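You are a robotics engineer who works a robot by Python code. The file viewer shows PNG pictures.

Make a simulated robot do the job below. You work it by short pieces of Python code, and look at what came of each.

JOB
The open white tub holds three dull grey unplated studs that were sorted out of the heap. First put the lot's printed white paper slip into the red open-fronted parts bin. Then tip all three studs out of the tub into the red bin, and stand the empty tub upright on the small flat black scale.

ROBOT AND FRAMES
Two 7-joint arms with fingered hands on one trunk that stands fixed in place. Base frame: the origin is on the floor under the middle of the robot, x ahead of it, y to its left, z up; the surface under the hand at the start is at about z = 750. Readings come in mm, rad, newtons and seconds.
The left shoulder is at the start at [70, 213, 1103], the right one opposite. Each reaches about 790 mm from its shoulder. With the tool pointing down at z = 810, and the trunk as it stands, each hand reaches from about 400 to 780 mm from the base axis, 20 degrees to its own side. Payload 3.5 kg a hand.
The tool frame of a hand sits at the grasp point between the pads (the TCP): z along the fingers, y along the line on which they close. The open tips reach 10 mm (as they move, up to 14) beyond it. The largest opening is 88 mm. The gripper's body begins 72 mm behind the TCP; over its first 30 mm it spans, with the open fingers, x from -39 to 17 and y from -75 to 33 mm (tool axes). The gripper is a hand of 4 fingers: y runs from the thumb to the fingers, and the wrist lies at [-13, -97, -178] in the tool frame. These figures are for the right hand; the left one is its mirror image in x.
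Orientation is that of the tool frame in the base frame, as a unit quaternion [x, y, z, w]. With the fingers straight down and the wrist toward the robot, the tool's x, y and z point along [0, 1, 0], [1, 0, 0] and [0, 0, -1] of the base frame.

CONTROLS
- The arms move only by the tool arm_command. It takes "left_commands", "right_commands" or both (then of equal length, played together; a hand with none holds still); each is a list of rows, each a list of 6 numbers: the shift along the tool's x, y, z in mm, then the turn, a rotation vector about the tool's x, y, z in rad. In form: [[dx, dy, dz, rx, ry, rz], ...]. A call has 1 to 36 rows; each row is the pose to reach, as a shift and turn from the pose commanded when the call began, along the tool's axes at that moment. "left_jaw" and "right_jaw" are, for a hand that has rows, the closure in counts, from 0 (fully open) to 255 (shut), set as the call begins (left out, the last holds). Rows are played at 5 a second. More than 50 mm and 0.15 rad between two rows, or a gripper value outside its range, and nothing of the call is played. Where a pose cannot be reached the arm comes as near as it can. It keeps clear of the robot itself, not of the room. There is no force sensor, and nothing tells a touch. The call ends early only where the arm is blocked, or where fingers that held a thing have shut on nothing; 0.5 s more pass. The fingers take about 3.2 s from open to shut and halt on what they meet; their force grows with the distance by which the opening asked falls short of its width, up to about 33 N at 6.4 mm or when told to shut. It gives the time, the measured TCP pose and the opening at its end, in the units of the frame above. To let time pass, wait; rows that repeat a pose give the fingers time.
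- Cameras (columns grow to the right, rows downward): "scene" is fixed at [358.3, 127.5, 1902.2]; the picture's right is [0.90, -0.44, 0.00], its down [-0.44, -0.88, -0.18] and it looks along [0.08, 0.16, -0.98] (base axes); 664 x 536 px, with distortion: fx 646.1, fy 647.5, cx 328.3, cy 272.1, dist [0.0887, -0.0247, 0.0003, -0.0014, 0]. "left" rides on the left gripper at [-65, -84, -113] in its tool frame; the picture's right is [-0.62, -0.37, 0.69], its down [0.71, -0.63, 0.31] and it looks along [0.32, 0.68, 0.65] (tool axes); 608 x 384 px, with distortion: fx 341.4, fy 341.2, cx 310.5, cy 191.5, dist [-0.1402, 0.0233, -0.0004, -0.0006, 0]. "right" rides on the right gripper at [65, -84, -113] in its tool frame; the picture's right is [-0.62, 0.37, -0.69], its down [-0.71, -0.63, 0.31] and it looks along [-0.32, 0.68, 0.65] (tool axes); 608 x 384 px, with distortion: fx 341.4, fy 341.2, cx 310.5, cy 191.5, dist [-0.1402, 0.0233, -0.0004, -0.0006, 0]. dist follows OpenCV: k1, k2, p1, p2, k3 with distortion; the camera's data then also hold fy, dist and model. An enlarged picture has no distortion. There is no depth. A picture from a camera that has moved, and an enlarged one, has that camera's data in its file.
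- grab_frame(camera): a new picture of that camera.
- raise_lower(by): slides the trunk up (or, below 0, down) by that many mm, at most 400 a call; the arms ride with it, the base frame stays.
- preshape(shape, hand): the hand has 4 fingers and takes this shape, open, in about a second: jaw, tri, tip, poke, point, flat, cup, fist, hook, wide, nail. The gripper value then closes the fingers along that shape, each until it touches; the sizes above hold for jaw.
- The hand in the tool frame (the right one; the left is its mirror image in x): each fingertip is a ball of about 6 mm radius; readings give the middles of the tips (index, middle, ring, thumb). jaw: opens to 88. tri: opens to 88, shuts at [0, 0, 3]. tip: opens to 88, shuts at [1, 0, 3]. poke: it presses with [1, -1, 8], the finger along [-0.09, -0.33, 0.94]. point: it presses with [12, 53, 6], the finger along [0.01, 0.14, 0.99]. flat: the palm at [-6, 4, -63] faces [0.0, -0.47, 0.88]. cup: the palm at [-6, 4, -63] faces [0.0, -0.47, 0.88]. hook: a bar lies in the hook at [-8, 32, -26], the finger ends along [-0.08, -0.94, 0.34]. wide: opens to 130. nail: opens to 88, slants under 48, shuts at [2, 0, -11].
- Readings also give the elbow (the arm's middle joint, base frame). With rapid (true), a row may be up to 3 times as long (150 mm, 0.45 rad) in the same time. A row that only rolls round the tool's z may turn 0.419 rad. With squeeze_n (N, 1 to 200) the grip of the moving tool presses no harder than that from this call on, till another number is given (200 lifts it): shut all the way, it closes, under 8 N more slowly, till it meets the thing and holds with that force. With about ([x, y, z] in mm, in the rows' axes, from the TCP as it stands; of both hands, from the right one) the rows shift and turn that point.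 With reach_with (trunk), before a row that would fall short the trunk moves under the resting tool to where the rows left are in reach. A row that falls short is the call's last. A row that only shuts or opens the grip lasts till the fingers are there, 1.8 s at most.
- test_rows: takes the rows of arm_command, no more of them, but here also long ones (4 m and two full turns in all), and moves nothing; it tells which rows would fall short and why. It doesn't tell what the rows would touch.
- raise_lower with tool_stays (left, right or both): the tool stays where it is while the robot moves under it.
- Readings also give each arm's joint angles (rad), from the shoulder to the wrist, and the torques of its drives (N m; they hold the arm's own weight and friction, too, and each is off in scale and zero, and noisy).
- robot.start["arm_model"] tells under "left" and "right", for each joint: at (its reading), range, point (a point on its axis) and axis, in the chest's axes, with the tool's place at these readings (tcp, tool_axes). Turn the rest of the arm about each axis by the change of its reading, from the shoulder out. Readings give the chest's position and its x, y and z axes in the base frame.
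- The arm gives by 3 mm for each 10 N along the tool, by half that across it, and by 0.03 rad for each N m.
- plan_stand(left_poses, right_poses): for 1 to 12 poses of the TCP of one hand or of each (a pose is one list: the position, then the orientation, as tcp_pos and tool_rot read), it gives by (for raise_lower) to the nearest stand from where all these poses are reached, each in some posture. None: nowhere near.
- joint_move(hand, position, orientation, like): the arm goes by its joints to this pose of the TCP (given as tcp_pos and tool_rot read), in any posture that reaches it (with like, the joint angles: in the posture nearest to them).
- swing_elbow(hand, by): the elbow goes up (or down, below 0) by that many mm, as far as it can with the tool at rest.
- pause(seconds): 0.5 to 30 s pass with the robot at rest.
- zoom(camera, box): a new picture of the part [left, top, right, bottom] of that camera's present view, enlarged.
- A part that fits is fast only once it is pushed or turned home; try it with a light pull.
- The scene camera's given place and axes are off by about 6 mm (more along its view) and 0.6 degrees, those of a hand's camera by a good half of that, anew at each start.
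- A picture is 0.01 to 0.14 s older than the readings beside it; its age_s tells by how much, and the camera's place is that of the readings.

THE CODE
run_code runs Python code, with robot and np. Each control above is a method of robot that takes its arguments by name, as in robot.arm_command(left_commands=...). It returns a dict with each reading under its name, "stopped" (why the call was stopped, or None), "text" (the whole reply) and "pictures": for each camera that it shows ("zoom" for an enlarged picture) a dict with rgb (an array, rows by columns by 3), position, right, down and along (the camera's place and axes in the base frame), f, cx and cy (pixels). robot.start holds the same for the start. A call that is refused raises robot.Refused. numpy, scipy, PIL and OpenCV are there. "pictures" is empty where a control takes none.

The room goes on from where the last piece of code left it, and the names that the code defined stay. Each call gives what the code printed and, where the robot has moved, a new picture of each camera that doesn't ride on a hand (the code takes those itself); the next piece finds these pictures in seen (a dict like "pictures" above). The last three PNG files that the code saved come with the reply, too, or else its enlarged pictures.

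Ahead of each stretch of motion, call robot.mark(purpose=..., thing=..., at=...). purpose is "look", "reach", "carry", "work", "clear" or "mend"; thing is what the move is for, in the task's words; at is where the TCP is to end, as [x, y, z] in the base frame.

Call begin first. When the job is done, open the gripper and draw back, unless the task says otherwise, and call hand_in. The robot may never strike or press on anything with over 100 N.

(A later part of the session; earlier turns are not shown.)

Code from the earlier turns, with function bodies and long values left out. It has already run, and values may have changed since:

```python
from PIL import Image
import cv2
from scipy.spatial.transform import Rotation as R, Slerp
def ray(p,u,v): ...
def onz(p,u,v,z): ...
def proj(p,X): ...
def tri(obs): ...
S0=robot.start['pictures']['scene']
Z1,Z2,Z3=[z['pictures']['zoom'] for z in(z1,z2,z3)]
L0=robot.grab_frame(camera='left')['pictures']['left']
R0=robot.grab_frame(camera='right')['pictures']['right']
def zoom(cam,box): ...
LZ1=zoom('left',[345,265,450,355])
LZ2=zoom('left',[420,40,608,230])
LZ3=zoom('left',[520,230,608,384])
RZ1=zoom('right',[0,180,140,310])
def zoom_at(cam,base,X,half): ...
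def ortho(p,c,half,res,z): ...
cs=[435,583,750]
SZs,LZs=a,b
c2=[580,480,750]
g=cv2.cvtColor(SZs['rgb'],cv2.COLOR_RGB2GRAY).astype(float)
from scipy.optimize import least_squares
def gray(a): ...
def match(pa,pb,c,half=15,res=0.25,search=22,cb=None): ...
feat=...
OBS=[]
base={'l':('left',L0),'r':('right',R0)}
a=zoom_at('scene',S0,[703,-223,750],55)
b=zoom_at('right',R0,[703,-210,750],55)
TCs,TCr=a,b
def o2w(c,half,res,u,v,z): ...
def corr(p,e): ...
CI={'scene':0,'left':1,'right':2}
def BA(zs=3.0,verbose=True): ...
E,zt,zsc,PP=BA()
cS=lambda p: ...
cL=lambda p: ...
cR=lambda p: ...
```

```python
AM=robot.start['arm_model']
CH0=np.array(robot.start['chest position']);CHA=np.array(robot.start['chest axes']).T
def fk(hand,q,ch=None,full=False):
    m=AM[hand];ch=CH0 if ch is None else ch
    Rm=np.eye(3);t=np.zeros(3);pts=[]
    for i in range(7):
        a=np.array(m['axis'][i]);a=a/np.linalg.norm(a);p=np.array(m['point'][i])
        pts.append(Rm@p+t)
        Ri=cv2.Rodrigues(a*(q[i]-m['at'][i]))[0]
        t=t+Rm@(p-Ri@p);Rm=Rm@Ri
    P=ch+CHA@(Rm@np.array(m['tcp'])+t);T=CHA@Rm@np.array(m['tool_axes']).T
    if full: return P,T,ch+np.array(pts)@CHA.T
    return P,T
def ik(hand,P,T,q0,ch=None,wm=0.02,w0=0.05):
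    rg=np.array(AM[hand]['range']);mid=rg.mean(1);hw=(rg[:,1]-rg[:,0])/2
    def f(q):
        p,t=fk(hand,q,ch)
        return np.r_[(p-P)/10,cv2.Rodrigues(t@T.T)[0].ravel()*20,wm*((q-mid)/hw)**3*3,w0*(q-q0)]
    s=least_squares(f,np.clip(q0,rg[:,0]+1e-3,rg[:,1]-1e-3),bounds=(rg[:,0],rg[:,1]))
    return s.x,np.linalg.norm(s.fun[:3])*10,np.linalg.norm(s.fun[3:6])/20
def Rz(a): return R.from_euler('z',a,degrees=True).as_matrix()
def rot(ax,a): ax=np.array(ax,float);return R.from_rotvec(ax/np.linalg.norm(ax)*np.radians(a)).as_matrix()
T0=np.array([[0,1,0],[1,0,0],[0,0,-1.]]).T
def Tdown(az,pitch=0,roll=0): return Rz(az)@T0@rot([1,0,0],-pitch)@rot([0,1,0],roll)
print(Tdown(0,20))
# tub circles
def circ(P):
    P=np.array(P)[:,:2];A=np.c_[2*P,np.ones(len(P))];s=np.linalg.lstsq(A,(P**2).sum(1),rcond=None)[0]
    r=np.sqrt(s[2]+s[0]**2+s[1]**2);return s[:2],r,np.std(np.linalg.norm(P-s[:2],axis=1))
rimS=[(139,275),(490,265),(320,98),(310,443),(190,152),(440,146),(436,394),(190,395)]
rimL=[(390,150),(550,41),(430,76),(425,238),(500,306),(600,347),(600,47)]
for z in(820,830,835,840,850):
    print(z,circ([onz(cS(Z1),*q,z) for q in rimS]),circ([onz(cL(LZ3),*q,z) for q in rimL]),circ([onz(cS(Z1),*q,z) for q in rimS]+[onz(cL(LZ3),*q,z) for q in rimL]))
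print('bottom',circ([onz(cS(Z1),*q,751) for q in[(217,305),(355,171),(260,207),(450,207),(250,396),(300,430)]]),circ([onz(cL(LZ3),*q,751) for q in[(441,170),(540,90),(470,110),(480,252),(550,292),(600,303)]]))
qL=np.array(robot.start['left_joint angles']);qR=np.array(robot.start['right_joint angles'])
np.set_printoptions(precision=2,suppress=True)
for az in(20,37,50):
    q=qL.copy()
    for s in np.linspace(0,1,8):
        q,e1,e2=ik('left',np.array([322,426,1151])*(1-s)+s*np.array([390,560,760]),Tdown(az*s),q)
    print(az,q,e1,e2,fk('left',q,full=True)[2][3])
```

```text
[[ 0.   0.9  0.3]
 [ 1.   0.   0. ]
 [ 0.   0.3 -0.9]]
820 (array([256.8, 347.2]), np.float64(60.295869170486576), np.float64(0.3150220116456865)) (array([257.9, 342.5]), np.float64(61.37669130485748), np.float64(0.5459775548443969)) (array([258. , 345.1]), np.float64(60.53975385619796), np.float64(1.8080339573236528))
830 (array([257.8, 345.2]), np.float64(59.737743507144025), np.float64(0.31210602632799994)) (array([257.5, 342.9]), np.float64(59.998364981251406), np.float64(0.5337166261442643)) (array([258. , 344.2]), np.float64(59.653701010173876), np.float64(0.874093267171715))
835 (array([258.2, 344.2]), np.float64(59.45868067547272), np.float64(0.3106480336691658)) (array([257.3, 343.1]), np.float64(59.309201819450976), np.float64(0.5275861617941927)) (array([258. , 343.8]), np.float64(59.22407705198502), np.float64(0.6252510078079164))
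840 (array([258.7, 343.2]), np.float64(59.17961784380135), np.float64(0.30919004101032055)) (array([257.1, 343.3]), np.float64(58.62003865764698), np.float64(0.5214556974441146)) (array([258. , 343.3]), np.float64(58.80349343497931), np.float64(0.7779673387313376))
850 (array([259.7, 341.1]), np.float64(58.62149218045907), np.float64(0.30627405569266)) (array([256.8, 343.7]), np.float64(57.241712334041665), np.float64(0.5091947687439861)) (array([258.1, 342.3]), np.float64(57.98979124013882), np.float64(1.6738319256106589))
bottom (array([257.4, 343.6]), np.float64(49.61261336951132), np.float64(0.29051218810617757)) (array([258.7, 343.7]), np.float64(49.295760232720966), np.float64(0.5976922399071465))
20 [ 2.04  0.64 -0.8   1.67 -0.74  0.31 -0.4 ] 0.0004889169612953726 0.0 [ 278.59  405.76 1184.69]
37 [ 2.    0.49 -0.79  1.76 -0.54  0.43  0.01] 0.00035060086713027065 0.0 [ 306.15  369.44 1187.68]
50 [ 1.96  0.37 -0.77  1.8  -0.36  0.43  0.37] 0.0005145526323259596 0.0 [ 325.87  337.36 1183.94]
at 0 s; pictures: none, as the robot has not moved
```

```python
from scipy.interpolate import PchipInterpolator, CubicSpline
from scipy.spatial.transform import RotationSpline
CMD={h:(np.array(robot.start[h+'_tcp_pos'],float),R.from_quat(robot.start[h+'_tool_rot']).as_matrix()) for h in('left','right')}
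LAST=robot.start
def rows_of(hand,poses):
    P0,Tc=CMD[hand]
    return [list(map(float,np.r_[Tc.T@(P-P0),R.from_matrix(Tc.T@T).as_rotvec()])) for P,T in poses]
def retime(dense,step=35,astep=0.11,ramp=2.5):
    Ps=np.array([d[0] for d in dense]);Rs=R.from_matrix([d[1] for d in dense])
    ds=np.maximum(np.linalg.norm(np.diff(Ps,axis=0),axis=1)/step,(Rs[1:]*Rs[:-1].inv()).magnitude()/astep)+1e-9
    s=np.r_[0,np.cumsum(ds)];n=1
    while True:
        v=np.minimum(1,np.minimum(np.arange(n)+.7,n-np.arange(n)-.3)/ramp)
        if v.sum()>=s[-1]:break
        n+=1
    t=np.minimum(np.cumsum(v)/v.sum()*s[-1],s[-1]);sl=Slerp(s,Rs)
    return [(np.array([np.interp(x,s,Ps[:,k]) for k in range(3)]),sl(x).as_matrix()) for x in t]
def path(hand,wps,step=35,astep=0.11,start=None,ramp=2.5):
    w=[CMD[hand] if start is None else start]+[(np.array(P,float),T) for P,T in wps]
    Ps=np.array([a[0] for a in w]);Rs=R.from_matrix([a[1] for a in w])
    d=np.maximum(np.linalg.norm(np.diff(Ps,axis=0),axis=1)/step,(Rs[1:]*Rs[:-1].inv()).magnitude()/astep)+1e-6
    s=np.r_[0,np.cumsum(d)];t=np.linspace(0,s[-1],200)
    Pd=PchipInterpolator(s,Ps)(t);Rd=(Slerp(s,Rs) if len(w)==2 else RotationSpline(s,Rs))(t).as_matrix()
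    return retime(list(zip(Pd,Rd)),step,astep,ramp)
def pose(hand,r=None):
    r=r or LAST
    return np.array(r[hand+'_tcp_pos'],float),R.from_quat(r[hand+'_tool_rot']).as_matrix()
def tips(hand,r=None):
    r=r or LAST;P,T=pose(hand,r);return P+np.array(r[hand+'_fingertips'])@T.T
def report(hand):
    r=LAST;P,T=pose(hand)
    print('t',r['clock'],'stopped',r['stopped'],'tcp',P,'err',P-CMD[hand][0],'rot err',R.from_matrix(CMD[hand][1].T@T).as_rotvec().round(3).tolist(),'open',r[hand+'_opening'])
    print(' tips',r[hand+'_fingertips'],'z',tips(hand)[:,2]);print(' q',r[hand+'_joint angles'],'tau',r[hand+'_joint torques'],'elbow',r[hand+'_elbow'],'chest',r['chest position'])
def play(hand,poses,jaw=None,**kw):
    global LAST
    a={hand+'_commands':rows_of(hand,poses)}
    if jaw is not None:a[hand+'_jaw']=int(jaw)
    LAST=robot.arm_command(**a,**kw);CMD[hand]=poses[-1];report(hand)
    if LAST['stopped']:print(LAST['text'])
    return LAST
def test(hand,poses):
    r=robot.test_rows(**{hand+'_commands':rows_of(hand,poses)});print(r['text']);return r
D=np.array([380,553.]);u=np.array([np.cos(np.radians(29)),np.sin(np.radians(29))])
Tg=Tdown(29);G=D+11*u
ps=path('left',[(np.r_[G,800],Tg)],step=40)
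print(len(ps));t=test('left',ps)
print({k:v for k,v in t.items() if k not in('text',)})
```

```text
12
every row is in reach
left fingertips at the last pose, as now bent (base frame): [[436.0, 577.0, 800.0], [430.0, 589.0, 799.0], [423.0, 602.0, 802.0], [347.0, 533.0, 801.0]]
{'stopped': None, 'every row is in reach': '', 'left fingertips at the last pose, as now bent (base frame)': [[436.0, 577.0, 800.0], [430.0, 589.0, 799.0], [423.0, 602.0, 802.0], [347.0, 533.0, 801.0]], 'pictures': {}}
at 0 s; pictures: scene
```

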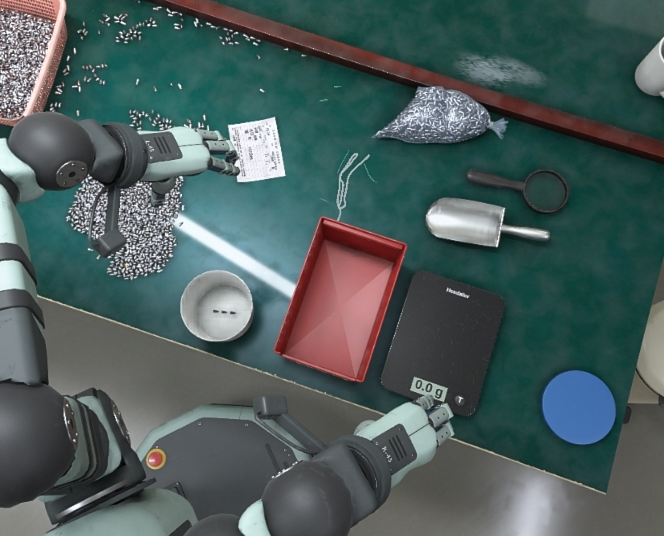

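```python
robot.mark(purpose='reach',thing='printed white paper slip',at=[float(G[0]),float(G[1]),762.0])
ps=path('left',[(np.r_[G,790],Tg)],step=40)
play('left',ps,jaw=155)
L1=robot.grab_frame(camera='left')['pictures']['left']
Image.fromarray(L1['rgb']).resize((1216,768),Image.LANCZOS).save('l.png')
LZ5=zoom_at('left',L1,[410,570,752],130)
Image.fromarray(LZ5['rgb']).resize((1216,768),Image.LANCZOS).save('l2.png')
```

```text
t 3.5 stopped None tcp [389.8 557.8 792.4] err [ 0.18 -0.53  2.4 ] rot err [-0.006, 0.001, 0.001] open 32.2
 tips [[-4.1, 23.1, 4.2], [9.1, 23.2, 2.7], [23.3, 23.5, -0.3], [0.5, -24.9, 2.8]] z [788.34 789.86 792.88 789.45]
 q [2.119, 0.515, -0.876, 1.805, -0.674, 0.368, -0.22] tau [10.16, -5.26, -2.86, -2.08, -0.34, 0.52, -0.01] elbow [288.8, 376.1, 1215.0] chest [2.7, 1.9, 1103.1]
at 4 s; pictures: scene, l.png, l2.png
```

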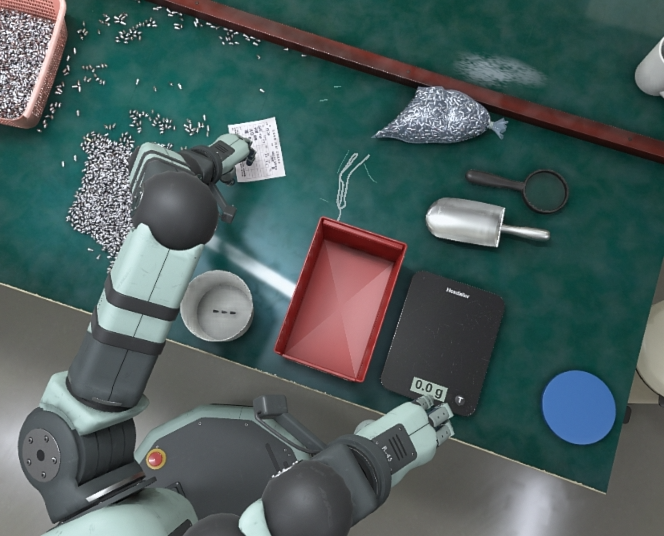

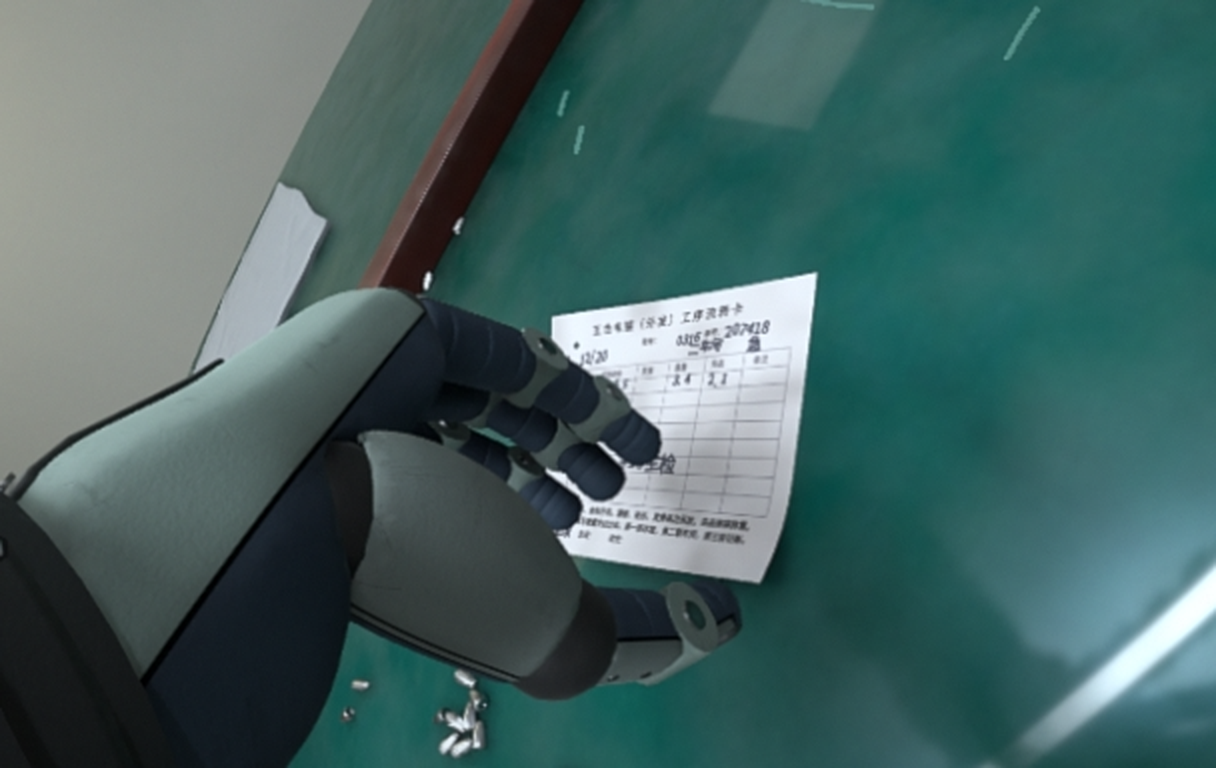

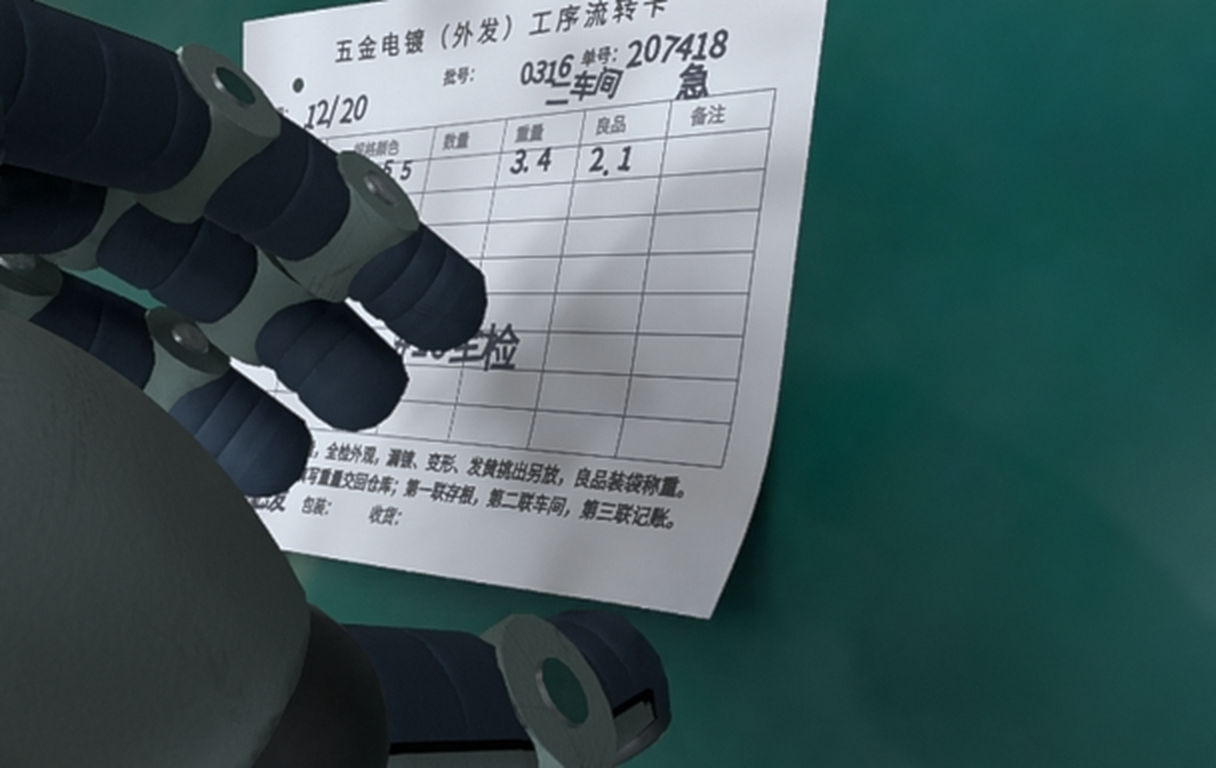

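```python
g=robot.grab_frame(camera='left');L1=g['pictures']['left'];print(g['text']);print(L1['position'],LZ5['position'])
for n in('txt2','dash1','dash2'):
    c=PP[n].copy()
    b=zoom_at('left',L1,c,70)
    a=[o for o in OBS if o[0]==n and o[1]=='scene'][0][2]
    X,s=match(cS(a),cL(b),c,half=13,search=14)
    print(n,X-c,s)
    if s>.6: OBS.append((n,'left',b,proj(cL(b),X)[0]))
for n,c,pl in(('txt4',[405,562,748.5],'f'),('txt5',[470,575,748.5],'f'),('txt6',[422,553,748],'t')):
    c=np.array(c,float);feat[n]=(c,pl,'l')
    OBS.append((n,'scene',SZs,proj(cS(SZs),c)[0]))
    for b in(LZs,zoom_at('left',L1,c,70)):
        X,s=match(cS(SZs),cL(b),c,half=9,search=6);print(n,X-c,s)
        if s>.6:OBS.append((n,'left',b,proj(cL(b),X)[0]))
E,zt,zsc,PP=BA()
LZ6=zoom_at('left',L1,[381,553,756],55)
print('D',tri([(cS(Z2),246,423),(cL(LZ1),437,273),(cL(L1),761/2-.25,583/2-.25)]))
print('C',tri([(cS(Z2),480,391),(cL(LZ1),362,51),(cL(L1),817/2-.25,272/2-.25)]))
print('B',tri([(cS(Z2),429,106),(cL(LZ1),140,146),(cL(L1),552/2-.25,317/2-.25)]))
Image.fromarray(L1['rgb']).resize((1216,768),Image.LANCZOS).save('l.png')
```

```text
taken
[347.4 460.3 902.5] [347.4 460.3 902.5]
txt2 [0.25 2.25 0.  ] 0.9717854261398315
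dash1 [2.5 3.  0. ] 0.8352019786834717
dash2 [2.25 3.25 0.  ] 0.7812919616699219
txt4 [0.25 0.   0.  ] 0.9425742626190186
txt4 [0.25 2.25 0.  ] 0.9347935914993286
txt5 [-0.25 -0.25  0.  ] 0.8691441416740417
txt5 [0.25 2.   0.  ] 0.87191241979599
txt6 [0. 0. 0.] 0.7976442575454712
txt6 [0.   2.25 0.  ] 0.7760075330734253
[0.03 0.17 4.25] [0.61, -0.18, -0.23]
[-0.32 -1.76 -1.26] [0.15, -0.15, -0.09]
[-2.67  0.39 -4.33] [-0.11, -0.08, -0.18]
zt 750.1203006113296 1.702577817286331 zscale 767.537039841568 2.21266382206536 cost 8.616879829644072
txt1 [422.1  597.38 750.09] [ 1.1  13.38  0.09] [1.57 1.62 1.75]
txt2 [446.19 568.38 750.05] [ 1.19 13.38  0.05] [1.57 1.57 1.73]
txt3 [448.12 625.61 750.12] [ 1.12 13.61  0.12] [1.62 1.67 1.75]
str1 [596.76 499.96 750.2 ] [ 1.76 13.96  0.2 ] [1.74 1.63 1.75]
str2 [533.84 436.33 750.16] [ 1.84 13.33  0.16] [1.64 1.52 1.75]
dash1 [591.96 630.36 750.32] [ 1.46 14.36  0.32] [1.81 1.7  1.69]
dash2 [627.82 643.47 750.08] [ 1.32 14.97  0.08] [1.87 1.75 1.69]
scuff [918.58 535.45 750.07] [ 2.09 15.96  0.07] [2.38 2.15 1.76]
str3 [605.72 448.97 750.09] [ 1.72 13.97  0.09] [1.71 1.6  1.75]
logo [641.66 191.47 767.46] [ 2.35 13.78 -0.54] [2.05 1.58 2.18]
disp [506.4   79.63 767.35] [ 2.83 13.38 -0.65] [1.93 1.52 2.23]
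T [556.33  27.98 767.81] [ 3.08 13.82 -0.19] [2.07 1.64 2.28]
stud [255.97 344.96 754.68] [ 2.51 12.   -0.32] [1.48 1.31 2.26]
tc [ 704.41 -209.44  750.03] [ 1.41 13.56  0.03] [2.54 2.16 1.75]
txt4 [403.1  561.98 751.31] [-1.9  -0.02  2.81] [1.52 1.7  2.03]
txt5 [467.84 575.4  750.13] [-2.16  0.4   1.63] [1.62 1.59 1.79]
txt6 [419.9  553.48 750.14] [-2.1   0.48  2.14] [1.52 1.55 1.75]
D (array([377.75, 552.85, 757.16]), [0.0, 0.3, 0.3])
C (array([462.61, 528.08, 749.66]), [0.2, 0.4, 0.3])
B (array([493.72, 637.8 , 756.49]), [0.0, 0.2, 0.2])
at 4 s; pictures: l.png
```

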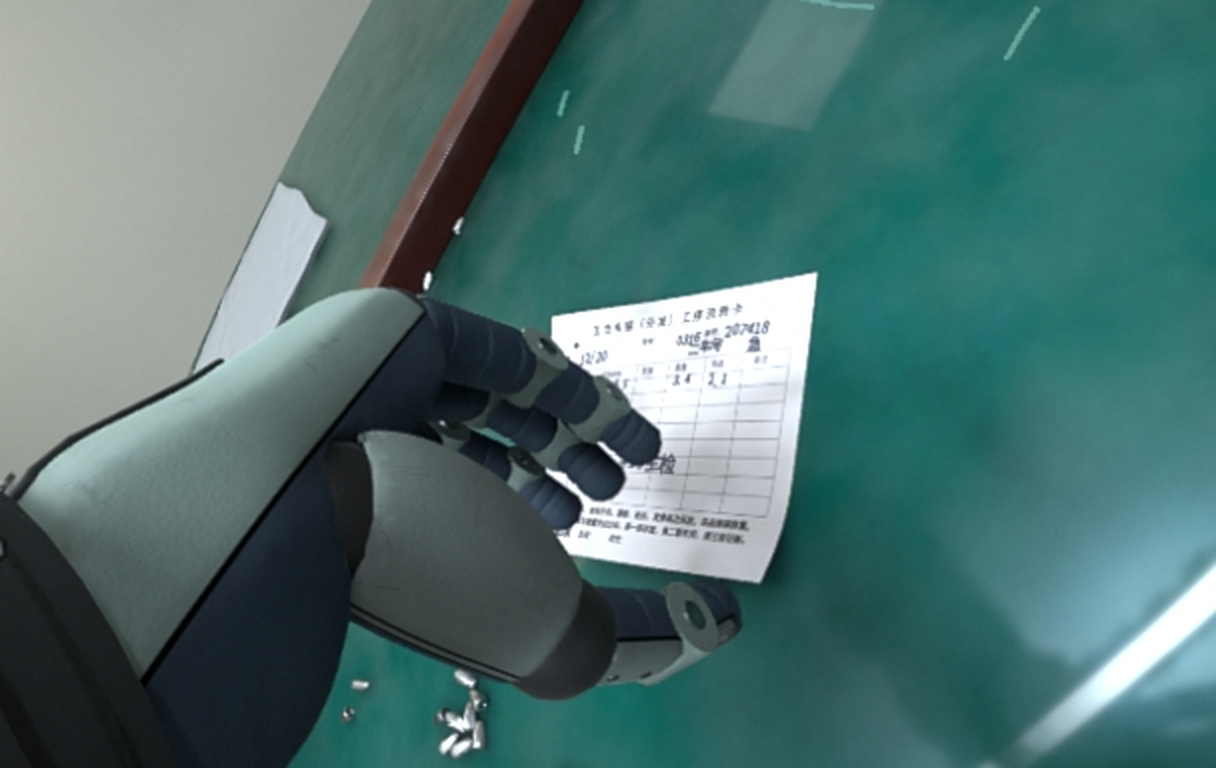

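```python
D=np.array([377.8,552.9]);G=D+12.5*u
ps=[(np.r_[G,z],Tg) for z in(781,771,763.5,760,759,759)]
play('left',ps)
def look(cam,X=None,half=110,name='l'):
    p=robot.grab_frame(camera=cam)['pictures'][cam]
    Image.fromarray(p['rgb']).resize((1216,768),Image.LANCZOS).save(name+'.png')
    z=None
    if X is not None:
        z=zoom_at(cam,p,X,half);Image.fromarray(z['rgb']).resize((1216,768),Image.LANCZOS).save(name+'2.png')
    return p,z
L2,LZ7=look('left',[392,560,756],100);print(L2['position'])
```

```text
t 5.0 stopped None tcp [389.7 558.1 760.9] err [ 0.97 -0.86  1.9 ] rot err [-0.004, 0.0, 0.001] open 32.2
 tips [[-4.1, 23.1, 4.2], [9.1, 23.2, 2.7], [23.3, 23.5, -0.3], [0.5, -24.9, 2.8]] z [756.8  758.31 761.31 757.99]
 q [2.03, 0.559, -0.799, 1.754, -0.646, 0.412, -0.213] tau [9.25, -3.9, -2.43, -2.51, -0.2, 0.35, 0.1] elbow [296.5, 387.5, 1187.1] chest [2.7, 1.9, 1103.1]
[347.1 460.3 872.1]
at 5 s; pictures: scene, l.png, l2.png
```

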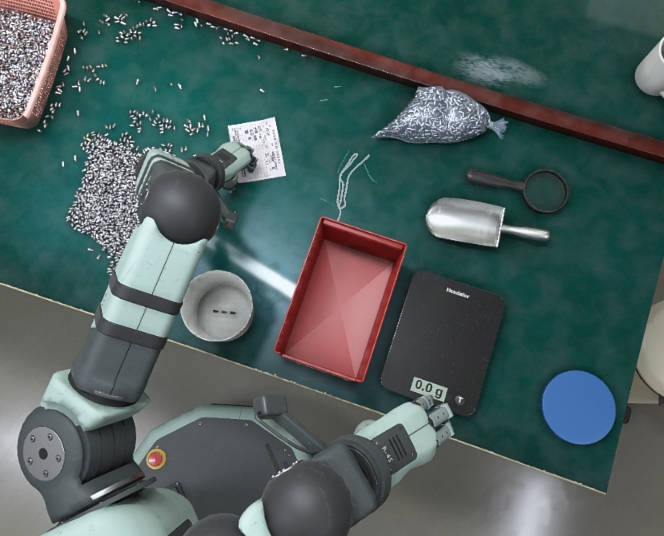

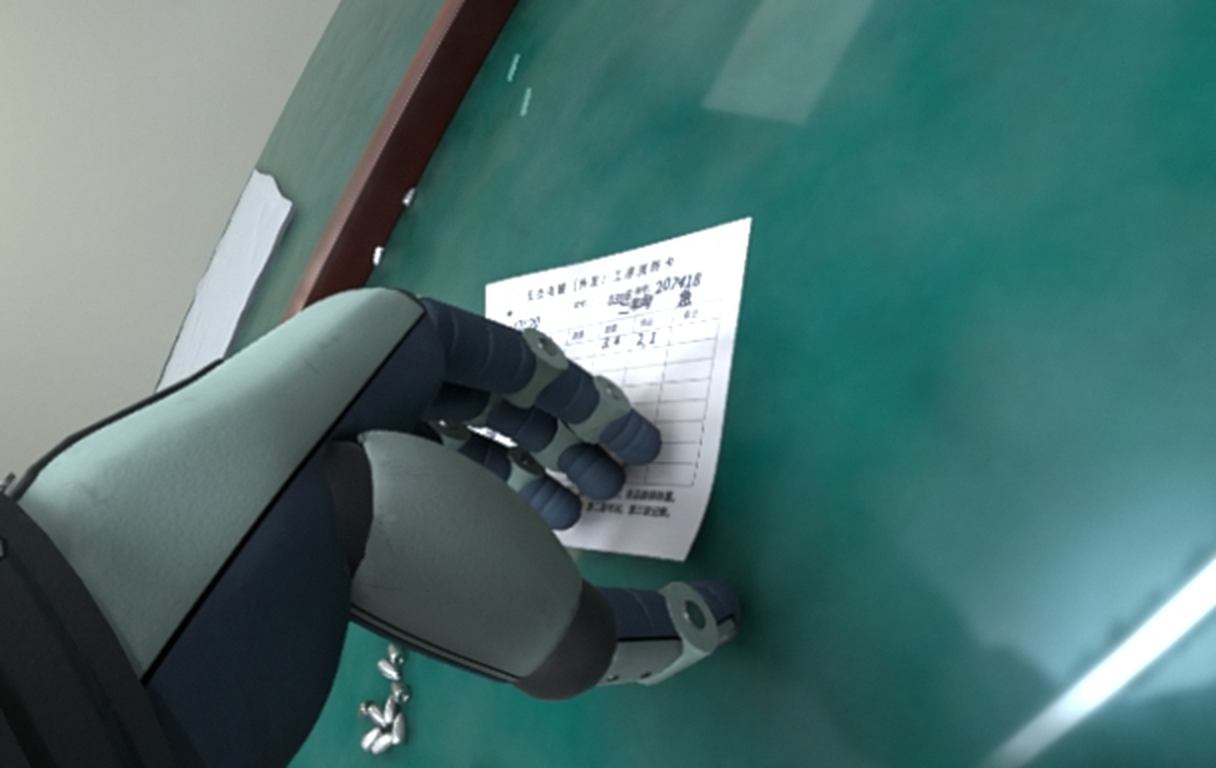

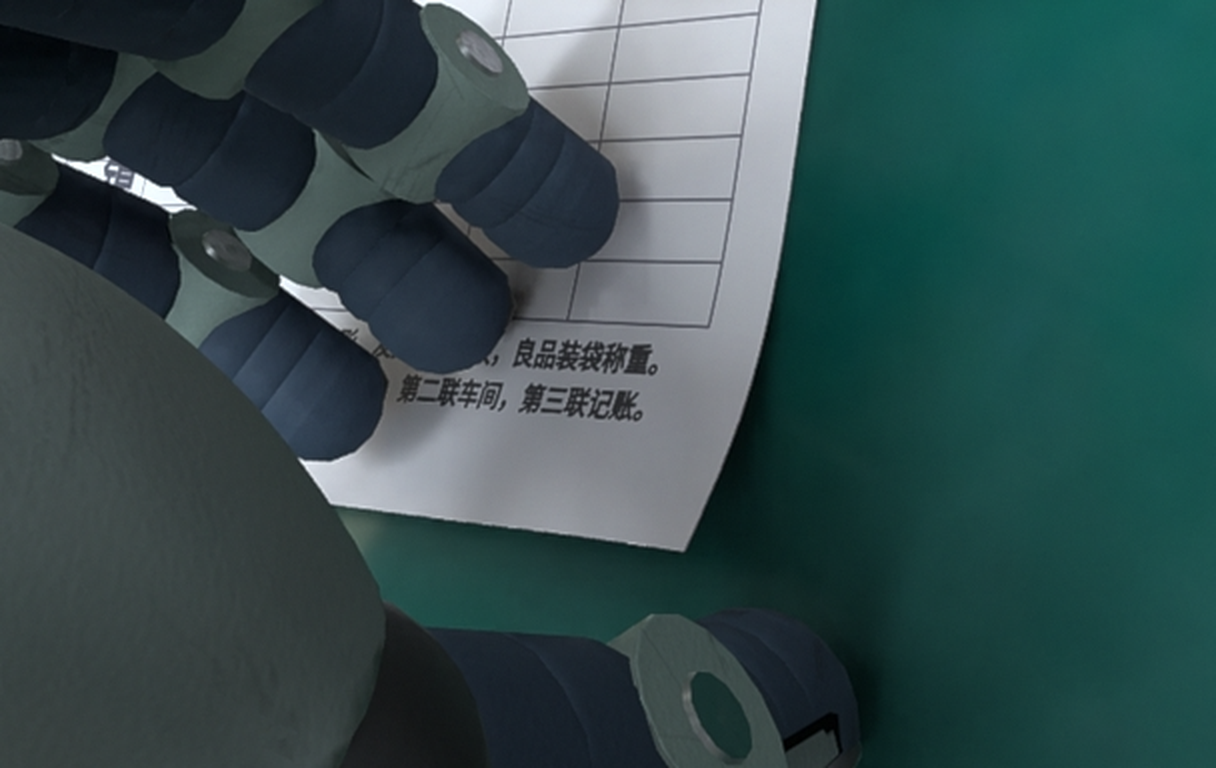

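```python
SZn=zoom_at('scene',S0,[435,583,750],55)
for c in([470,575,750.],[446,545,750],[450,625,750]):
    X,s=match(cS(SZs),cS(SZn),np.array(c,float),half=9,search=6,res=0.125);print(X-c,s)
print('D',onz(cL(LZ7),685/2-.25,551/2-.25,757.2),'C',onz(cL(L2),751/2-.25,217/2-.25,750),'B',onz(cL(L2),486/2-.25,283/2-.25,756.5))
im=LZ7['rgb'].copy()
for X in tips('left'):
    uv=proj(cL(LZ7),X)[0];r=LZ7['f']*6/np.linalg.norm(X-LZ7['position']);cv2.circle(im,tuple(int(a) for a in uv),int(r),(255,0,0),1)
Image.fromarray(im).resize((1216,768),Image.LANCZOS).save('l2.png')
Image.fromarray(np.hstack([SZs['rgb'],SZn['rgb']])).save('s.png')
```

```text
[0.25 0.12 0.  ] 0.9692097902297974
[0.62 0.   0.  ] 0.9528124928474426
[-0.25 -0.12  0.  ] 0.9618957042694092
D [378.62 552.4  757.2 ] C [464.4  529.36 750.  ] B [495.34 639.82 756.5 ]
at 5 s; pictures: l2.png, s.png
```

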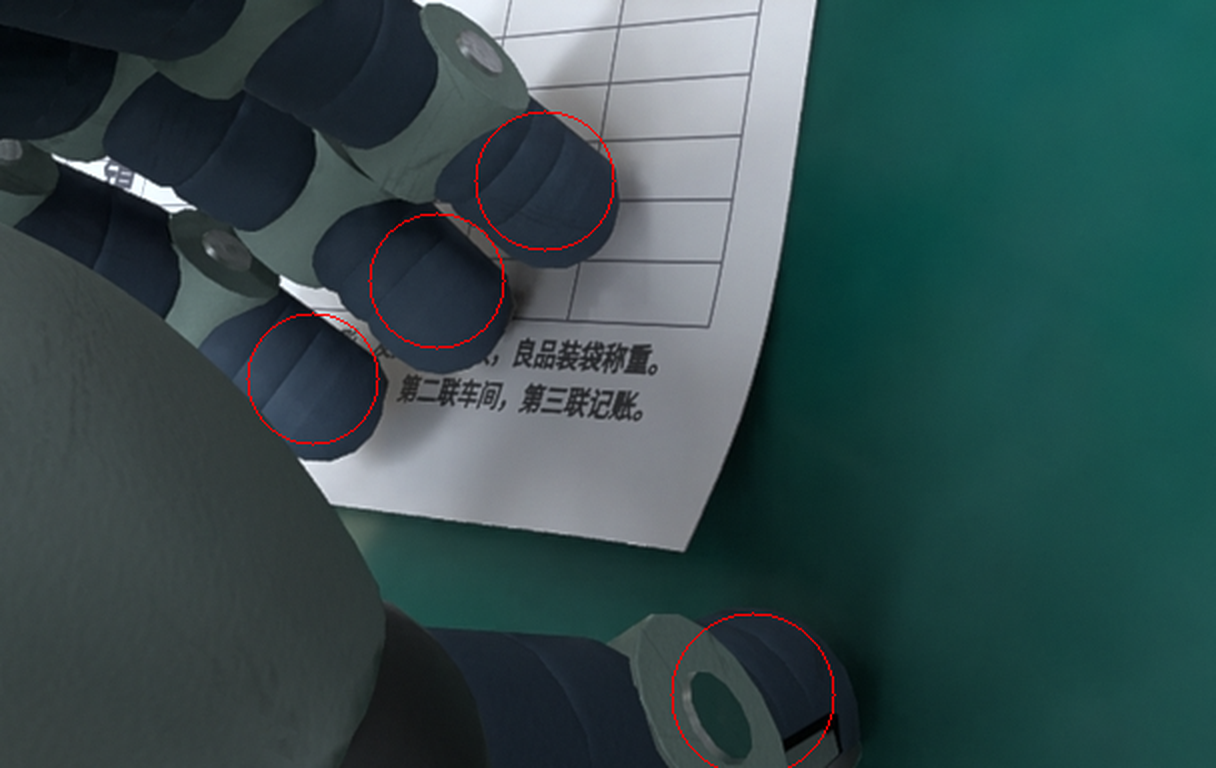

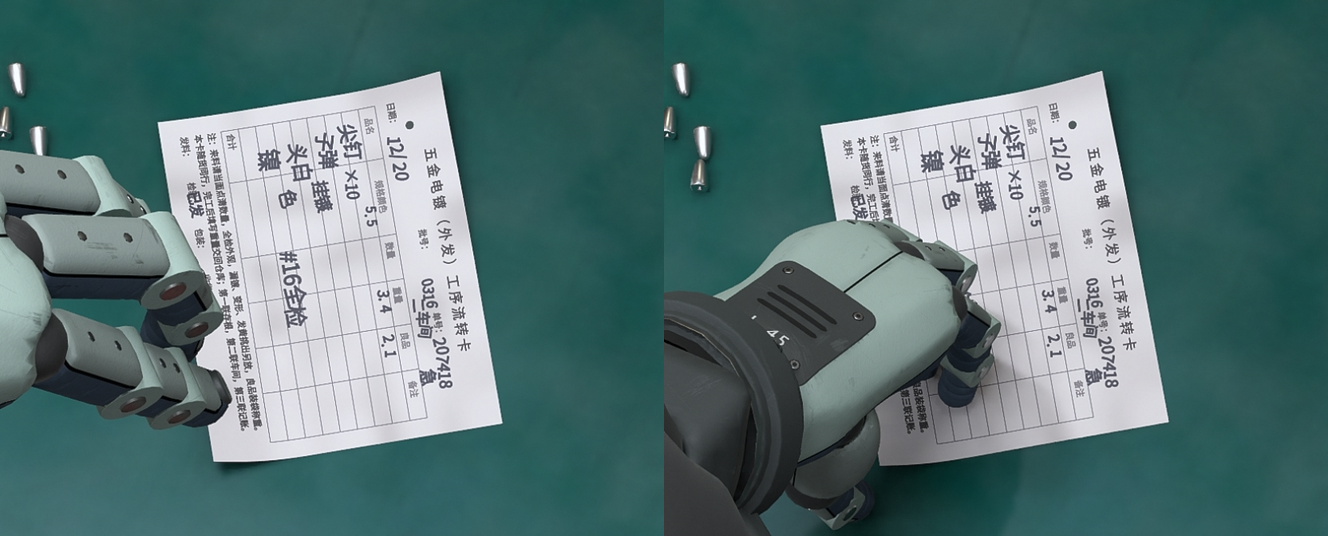

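```python
ps=[(np.r_[G,757.5],Tg)]*3
play('left',ps,jaw=207)
L3,LZ8=look('left',[392,560,756],100);print(L3['position'])
SZn=zoom_at('scene',S0,[420,573,750],55);Image.fromarray(SZn['rgb']).save('s.png')
```

```text
t 6.0 stopped None tcp [388.9 558.7 759.1] err [ 0.17 -0.26  1.6 ] rot err [-0.004, 0.0, 0.001] open 15.5
 tips [[-3.6, 6.9, -0.1], [9.2, 9.3, 0.4], [22.4, 10.9, 0.0], [0.4, -2.2, -1.8]] z [759.23 758.74 759.16 760.89]
 q [2.026, 0.562, -0.796, 1.749, -0.644, 0.412, -0.213] tau [9.8, -4.4, -2.58, -1.79, -0.22, 0.51, -0.01] elbow [293.5, 385.1, 1191.3] chest [2.9, 2.2, 1103.1]
[346.1 459.8 869.9]
at 7 s; pictures: scene, l.png, l2.png, s.png
```

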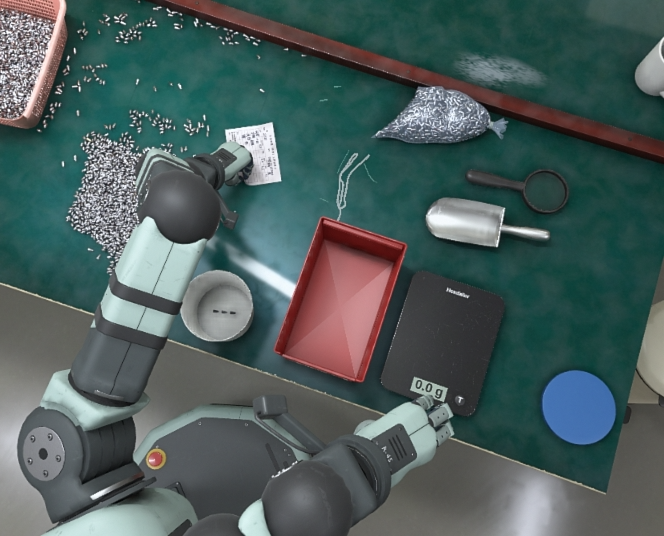

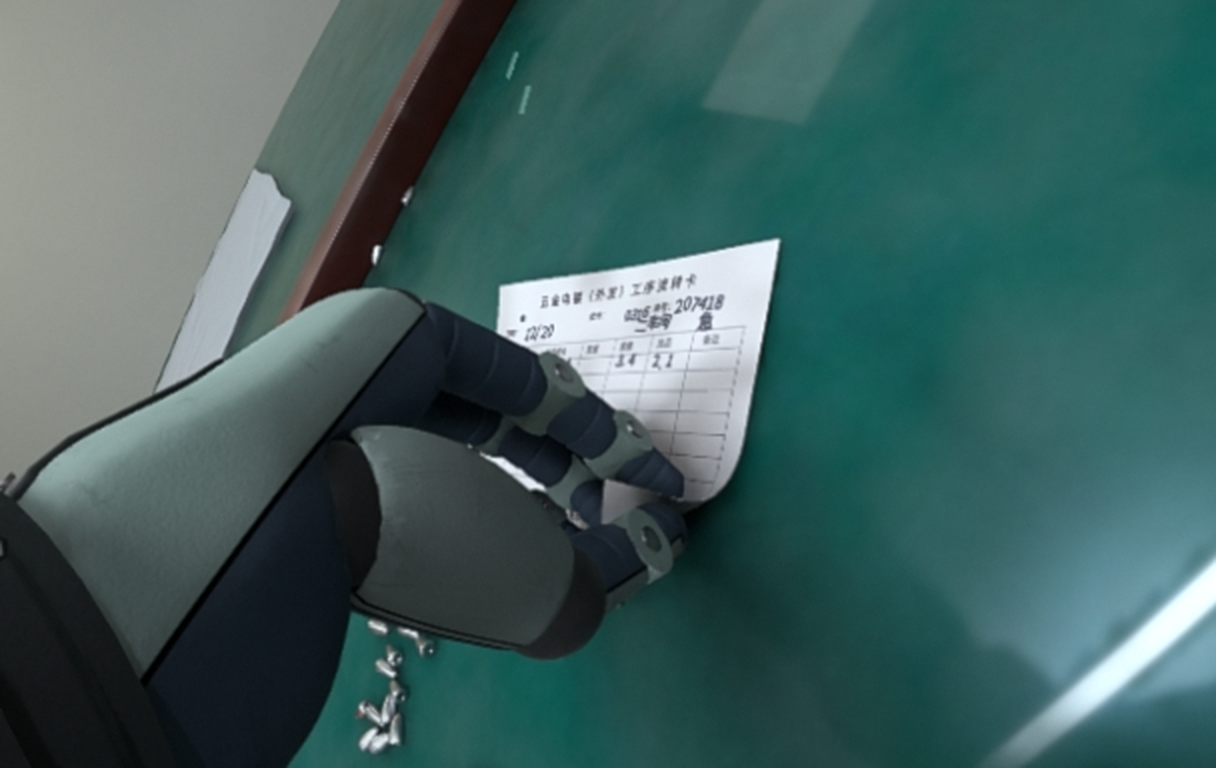

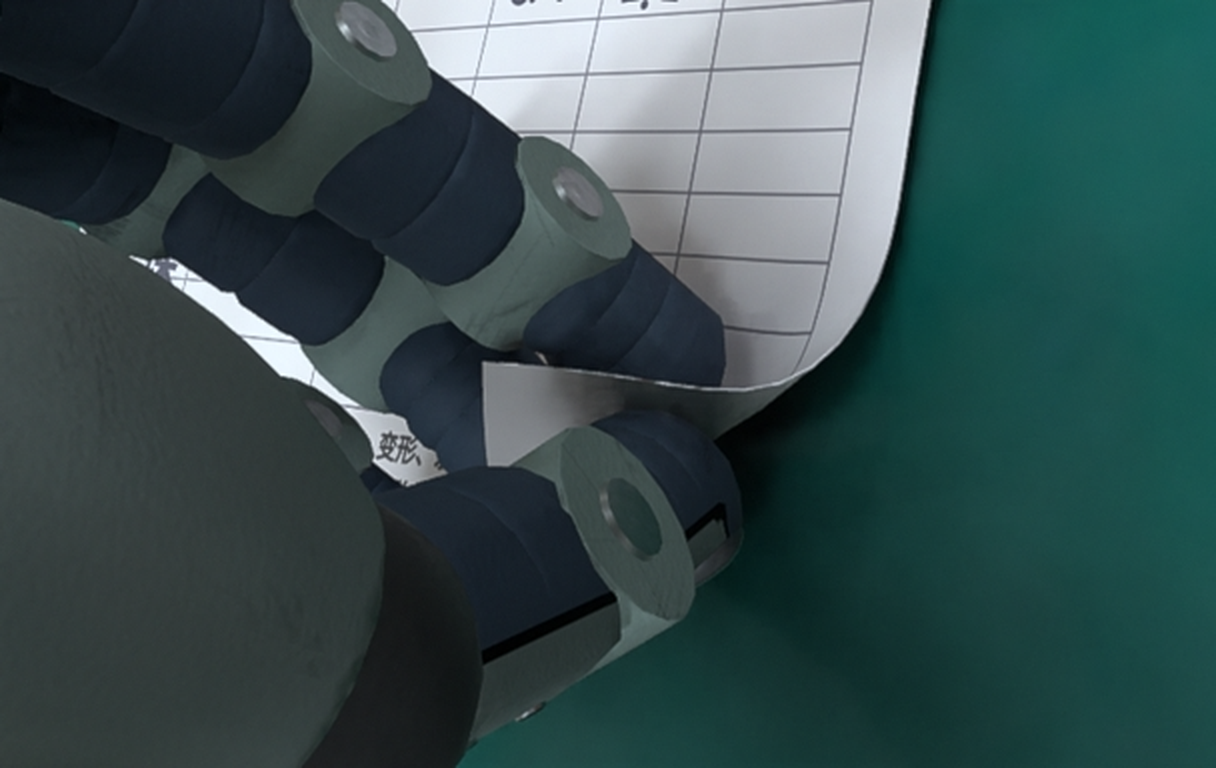

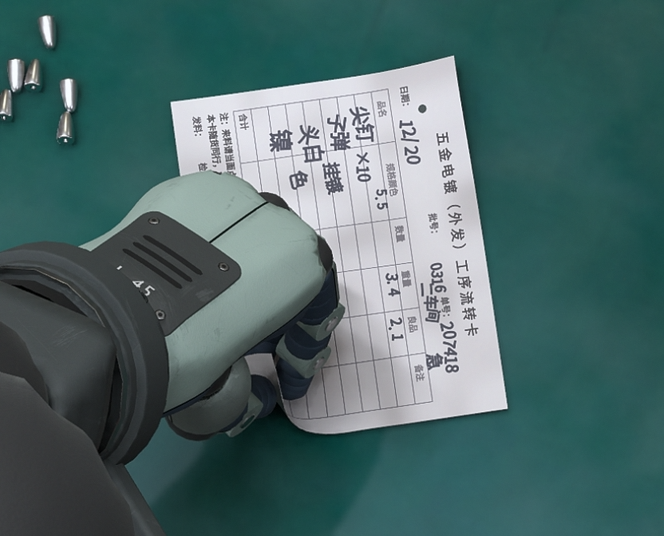

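```python
play('left',[CMD['left']],jaw=255,squeeze_n=12)
robot.mark(purpose='carry',thing='printed white paper slip',at=[420.0,240.0,810.0])
ps=[(np.r_[G+u*d,z],Tg) for d,z in((0,763),(1,773),(3,790),(6,812),(9,838),(11,862),(12,878))]
play('left',ps)
L4,LZ9=look('left',CMD['left'][0]+[10,5,-30],170)
SZn=zoom_at('scene',S0,[420,573,820],65);Image.fromarray(SZn['rgb']).save('s.png')
```

```text
t 7.6 stopped None tcp [388.7 558.3 760.2] err [-0.03 -0.66  2.7 ] rot err [-0.004, 0.0, 0.001] open 3.7
 tips [[-5.2, 5.5, 3.4], [8.0, 5.3, 2.0], [23.0, 2.8, 1.1], [-0.2, -5.7, 1.4]] z [756.82 758.23 759.12 758.77]
 q [2.028, 0.562, -0.798, 1.751, -0.646, 0.414, -0.213] tau [9.64, -3.64, -2.62, -2.03, -0.09, 0.21, 0.01] elbow [295.2, 386.3, 1191.6] chest [2.6, 1.7, 1103.1]
t 9.6 stopped None tcp [400.  564.8 881.3] err [0.77 0.02 3.3 ] rot err [-0.004, 0.0, 0.001] open 0.0
 tips [[-5.9, 4.6, 3.6], [10.3, 5.7, 2.2], [23.5, 0.1, -0.6], [2.1, -2.1, 1.1]] z [877.72 879.13 881.91 880.19]
 q [2.323, 0.375, -1.049, 1.845, -0.724, 0.169, -0.173] tau [8.97, -5.5, -2.52, -3.25, -0.14, 0.48, 0.0] elbow [271.2, 345.8, 1272.1] chest [1.4, 2.7, 1101.5]
at 10 s; pictures: scene, l.png, l2.png, s.png
```

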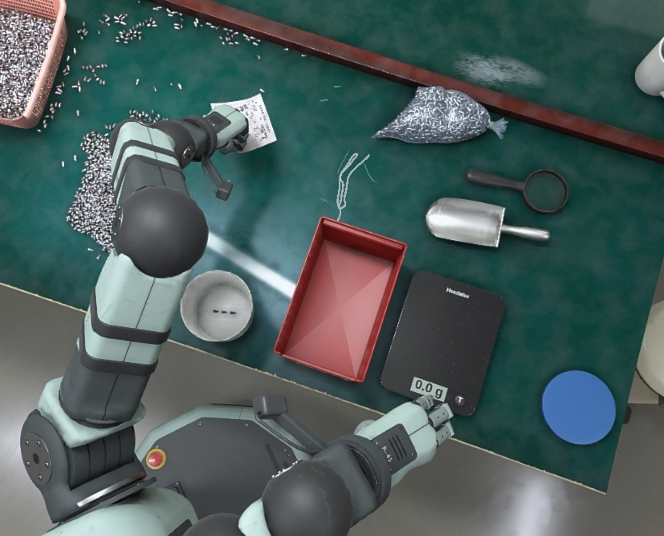

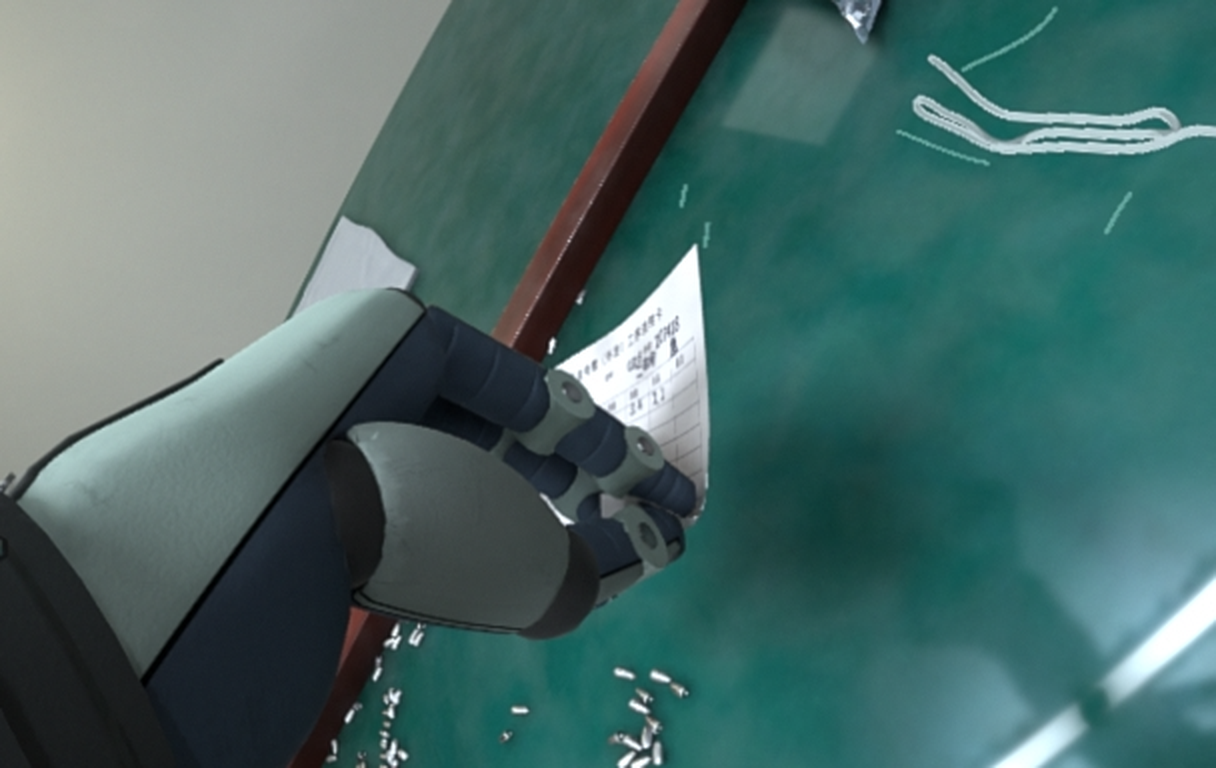

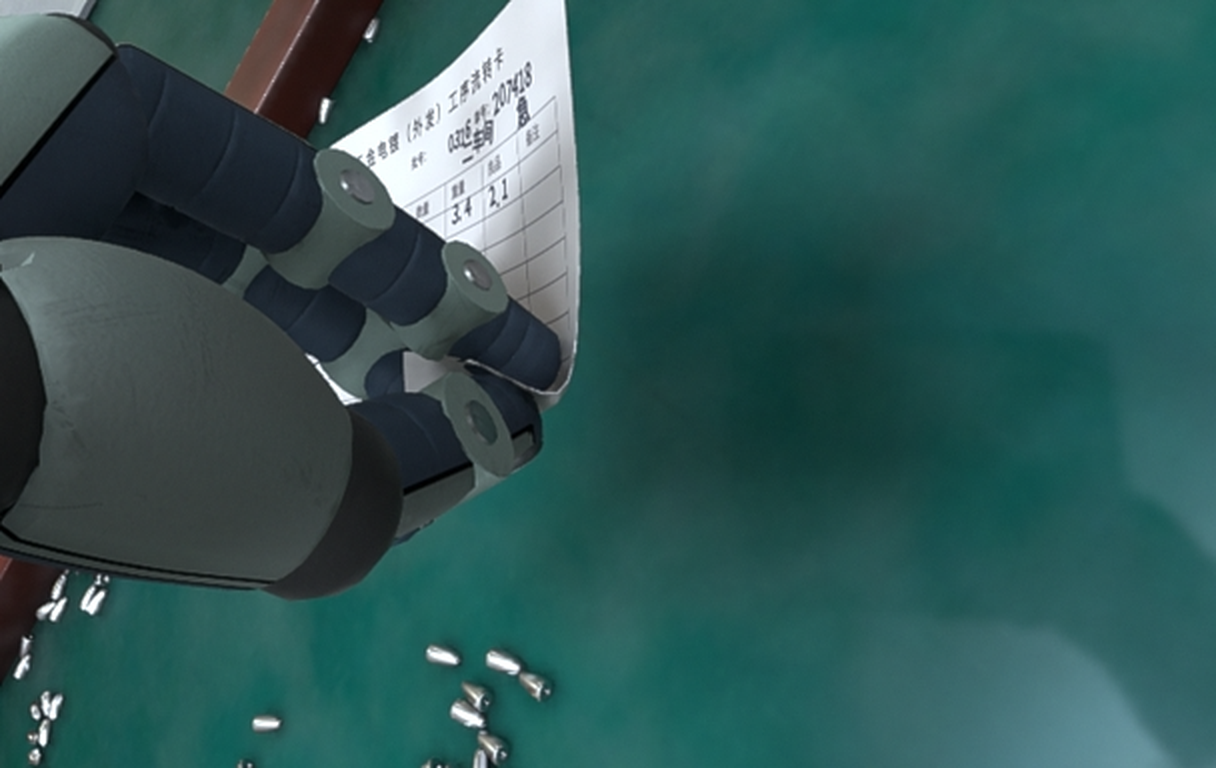

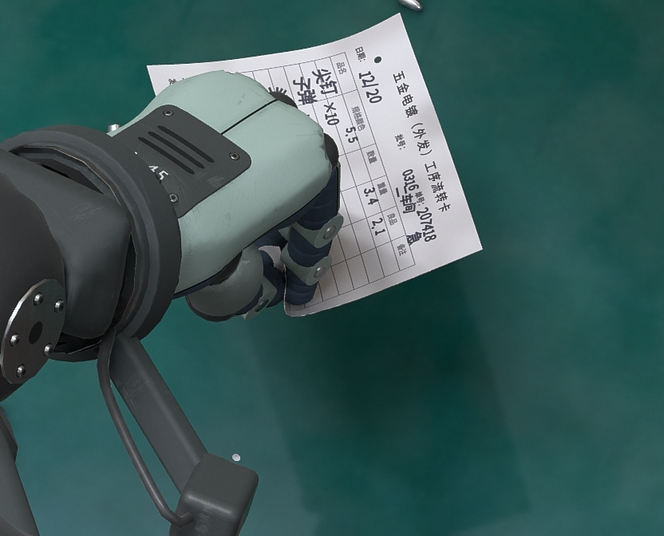

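```python
P,T=pose('left')
C3,e=tri([(cS(SZn),482,249),(cL(L4),696/2,244/2)]);print('C',C3,e,T.T@(C3-P))
for nm,uv in(('B',(398,12)),('A',(147,65))):
    for z in range(790,900,15):
        X=onz(cS(SZn),*uv,z);print(nm,z,T.T@(X-P),'dTCP',np.linalg.norm(X-P).round(),'dC',np.linalg.norm(X-C3).round())
FL=tri([(cS(Z3),172,40),(cL(LZ2),181,308)])[0];FR=tri([(cS(Z3),373,103),(cL(LZ2),194,130),(cR(R0),172/2,168/2)])[0]
fl=[onz(cS(Z3),*q,753) for q in[(178,92),(341,146),(255,415),(86,358)]]
print(FL,FR,fl,[onz(cS(Z3),*q,870) for q in[(270,424),(62,351)]],onz(cS(Z3),217,252,753))
RZ2=zoom('right',[0,200,100,300]);SZb=zoom('scene',[265,320,385,400])
```

```text
C [463.99 543.59 882.13] [0.1, 0.1] [-49.51  45.75  -0.64]
B 790 [ 56.48 127.83  91.89] dTCP 167.0 dC 163.0
B 805 [ 50.81 122.82  76.86] dTCP 154.0 dC 148.0
B 820 [ 45.15 117.8   61.84] dTCP 140.0 dC 134.0
B 835 [ 39.48 112.78  46.82] dTCP 128.0 dC 121.0
B 850 [ 33.82 107.76  31.79] dTCP 117.0 dC 109.0
B 865 [ 28.15 102.74  16.77] dTCP 108.0 dC 98.0
B 880 [22.49 97.72  1.74] dTCP 100.0 dC 89.0
B 895 [ 16.82  92.7  -13.28] dTCP 95.0 dC 82.0
A 790 [118.14  59.94  91.61] dTCP 161.0 dC 192.0
A 805 [111.64  55.84  76.58] dTCP 146.0 dC 179.0
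A 820 [105.14  51.74  61.56] dTCP 132.0 dC 167.0
A 835 [98.64 47.64 46.54] dTCP 119.0 dC 155.0
A 850 [92.14 43.54 31.52] dTCP 107.0 dC 145.0
A 865 [85.64 39.44 16.5 ] dTCP 96.0 dC 136.0
A 880 [79.14 35.34  1.48] dTCP 87.0 dC 129.0
A 895 [ 72.64  31.24 -13.54] dTCP 80.0 dC 124.0
[474.18 395.81 870.38] [579.24 292.74 872.18] [array([473.07, 386.28, 753.  ]), array([567.11, 292.39, 753.  ]), array([415.85, 138.4 , 753.  ]), array([320.81, 232.08, 753.  ])] [array([416.34, 127.61, 870.  ]), array([312.13, 232.83, 870.  ])] [444.72 260.67 753.  ]
at 10 s; pictures: 078_zoom.png, 079_zoom.png
```

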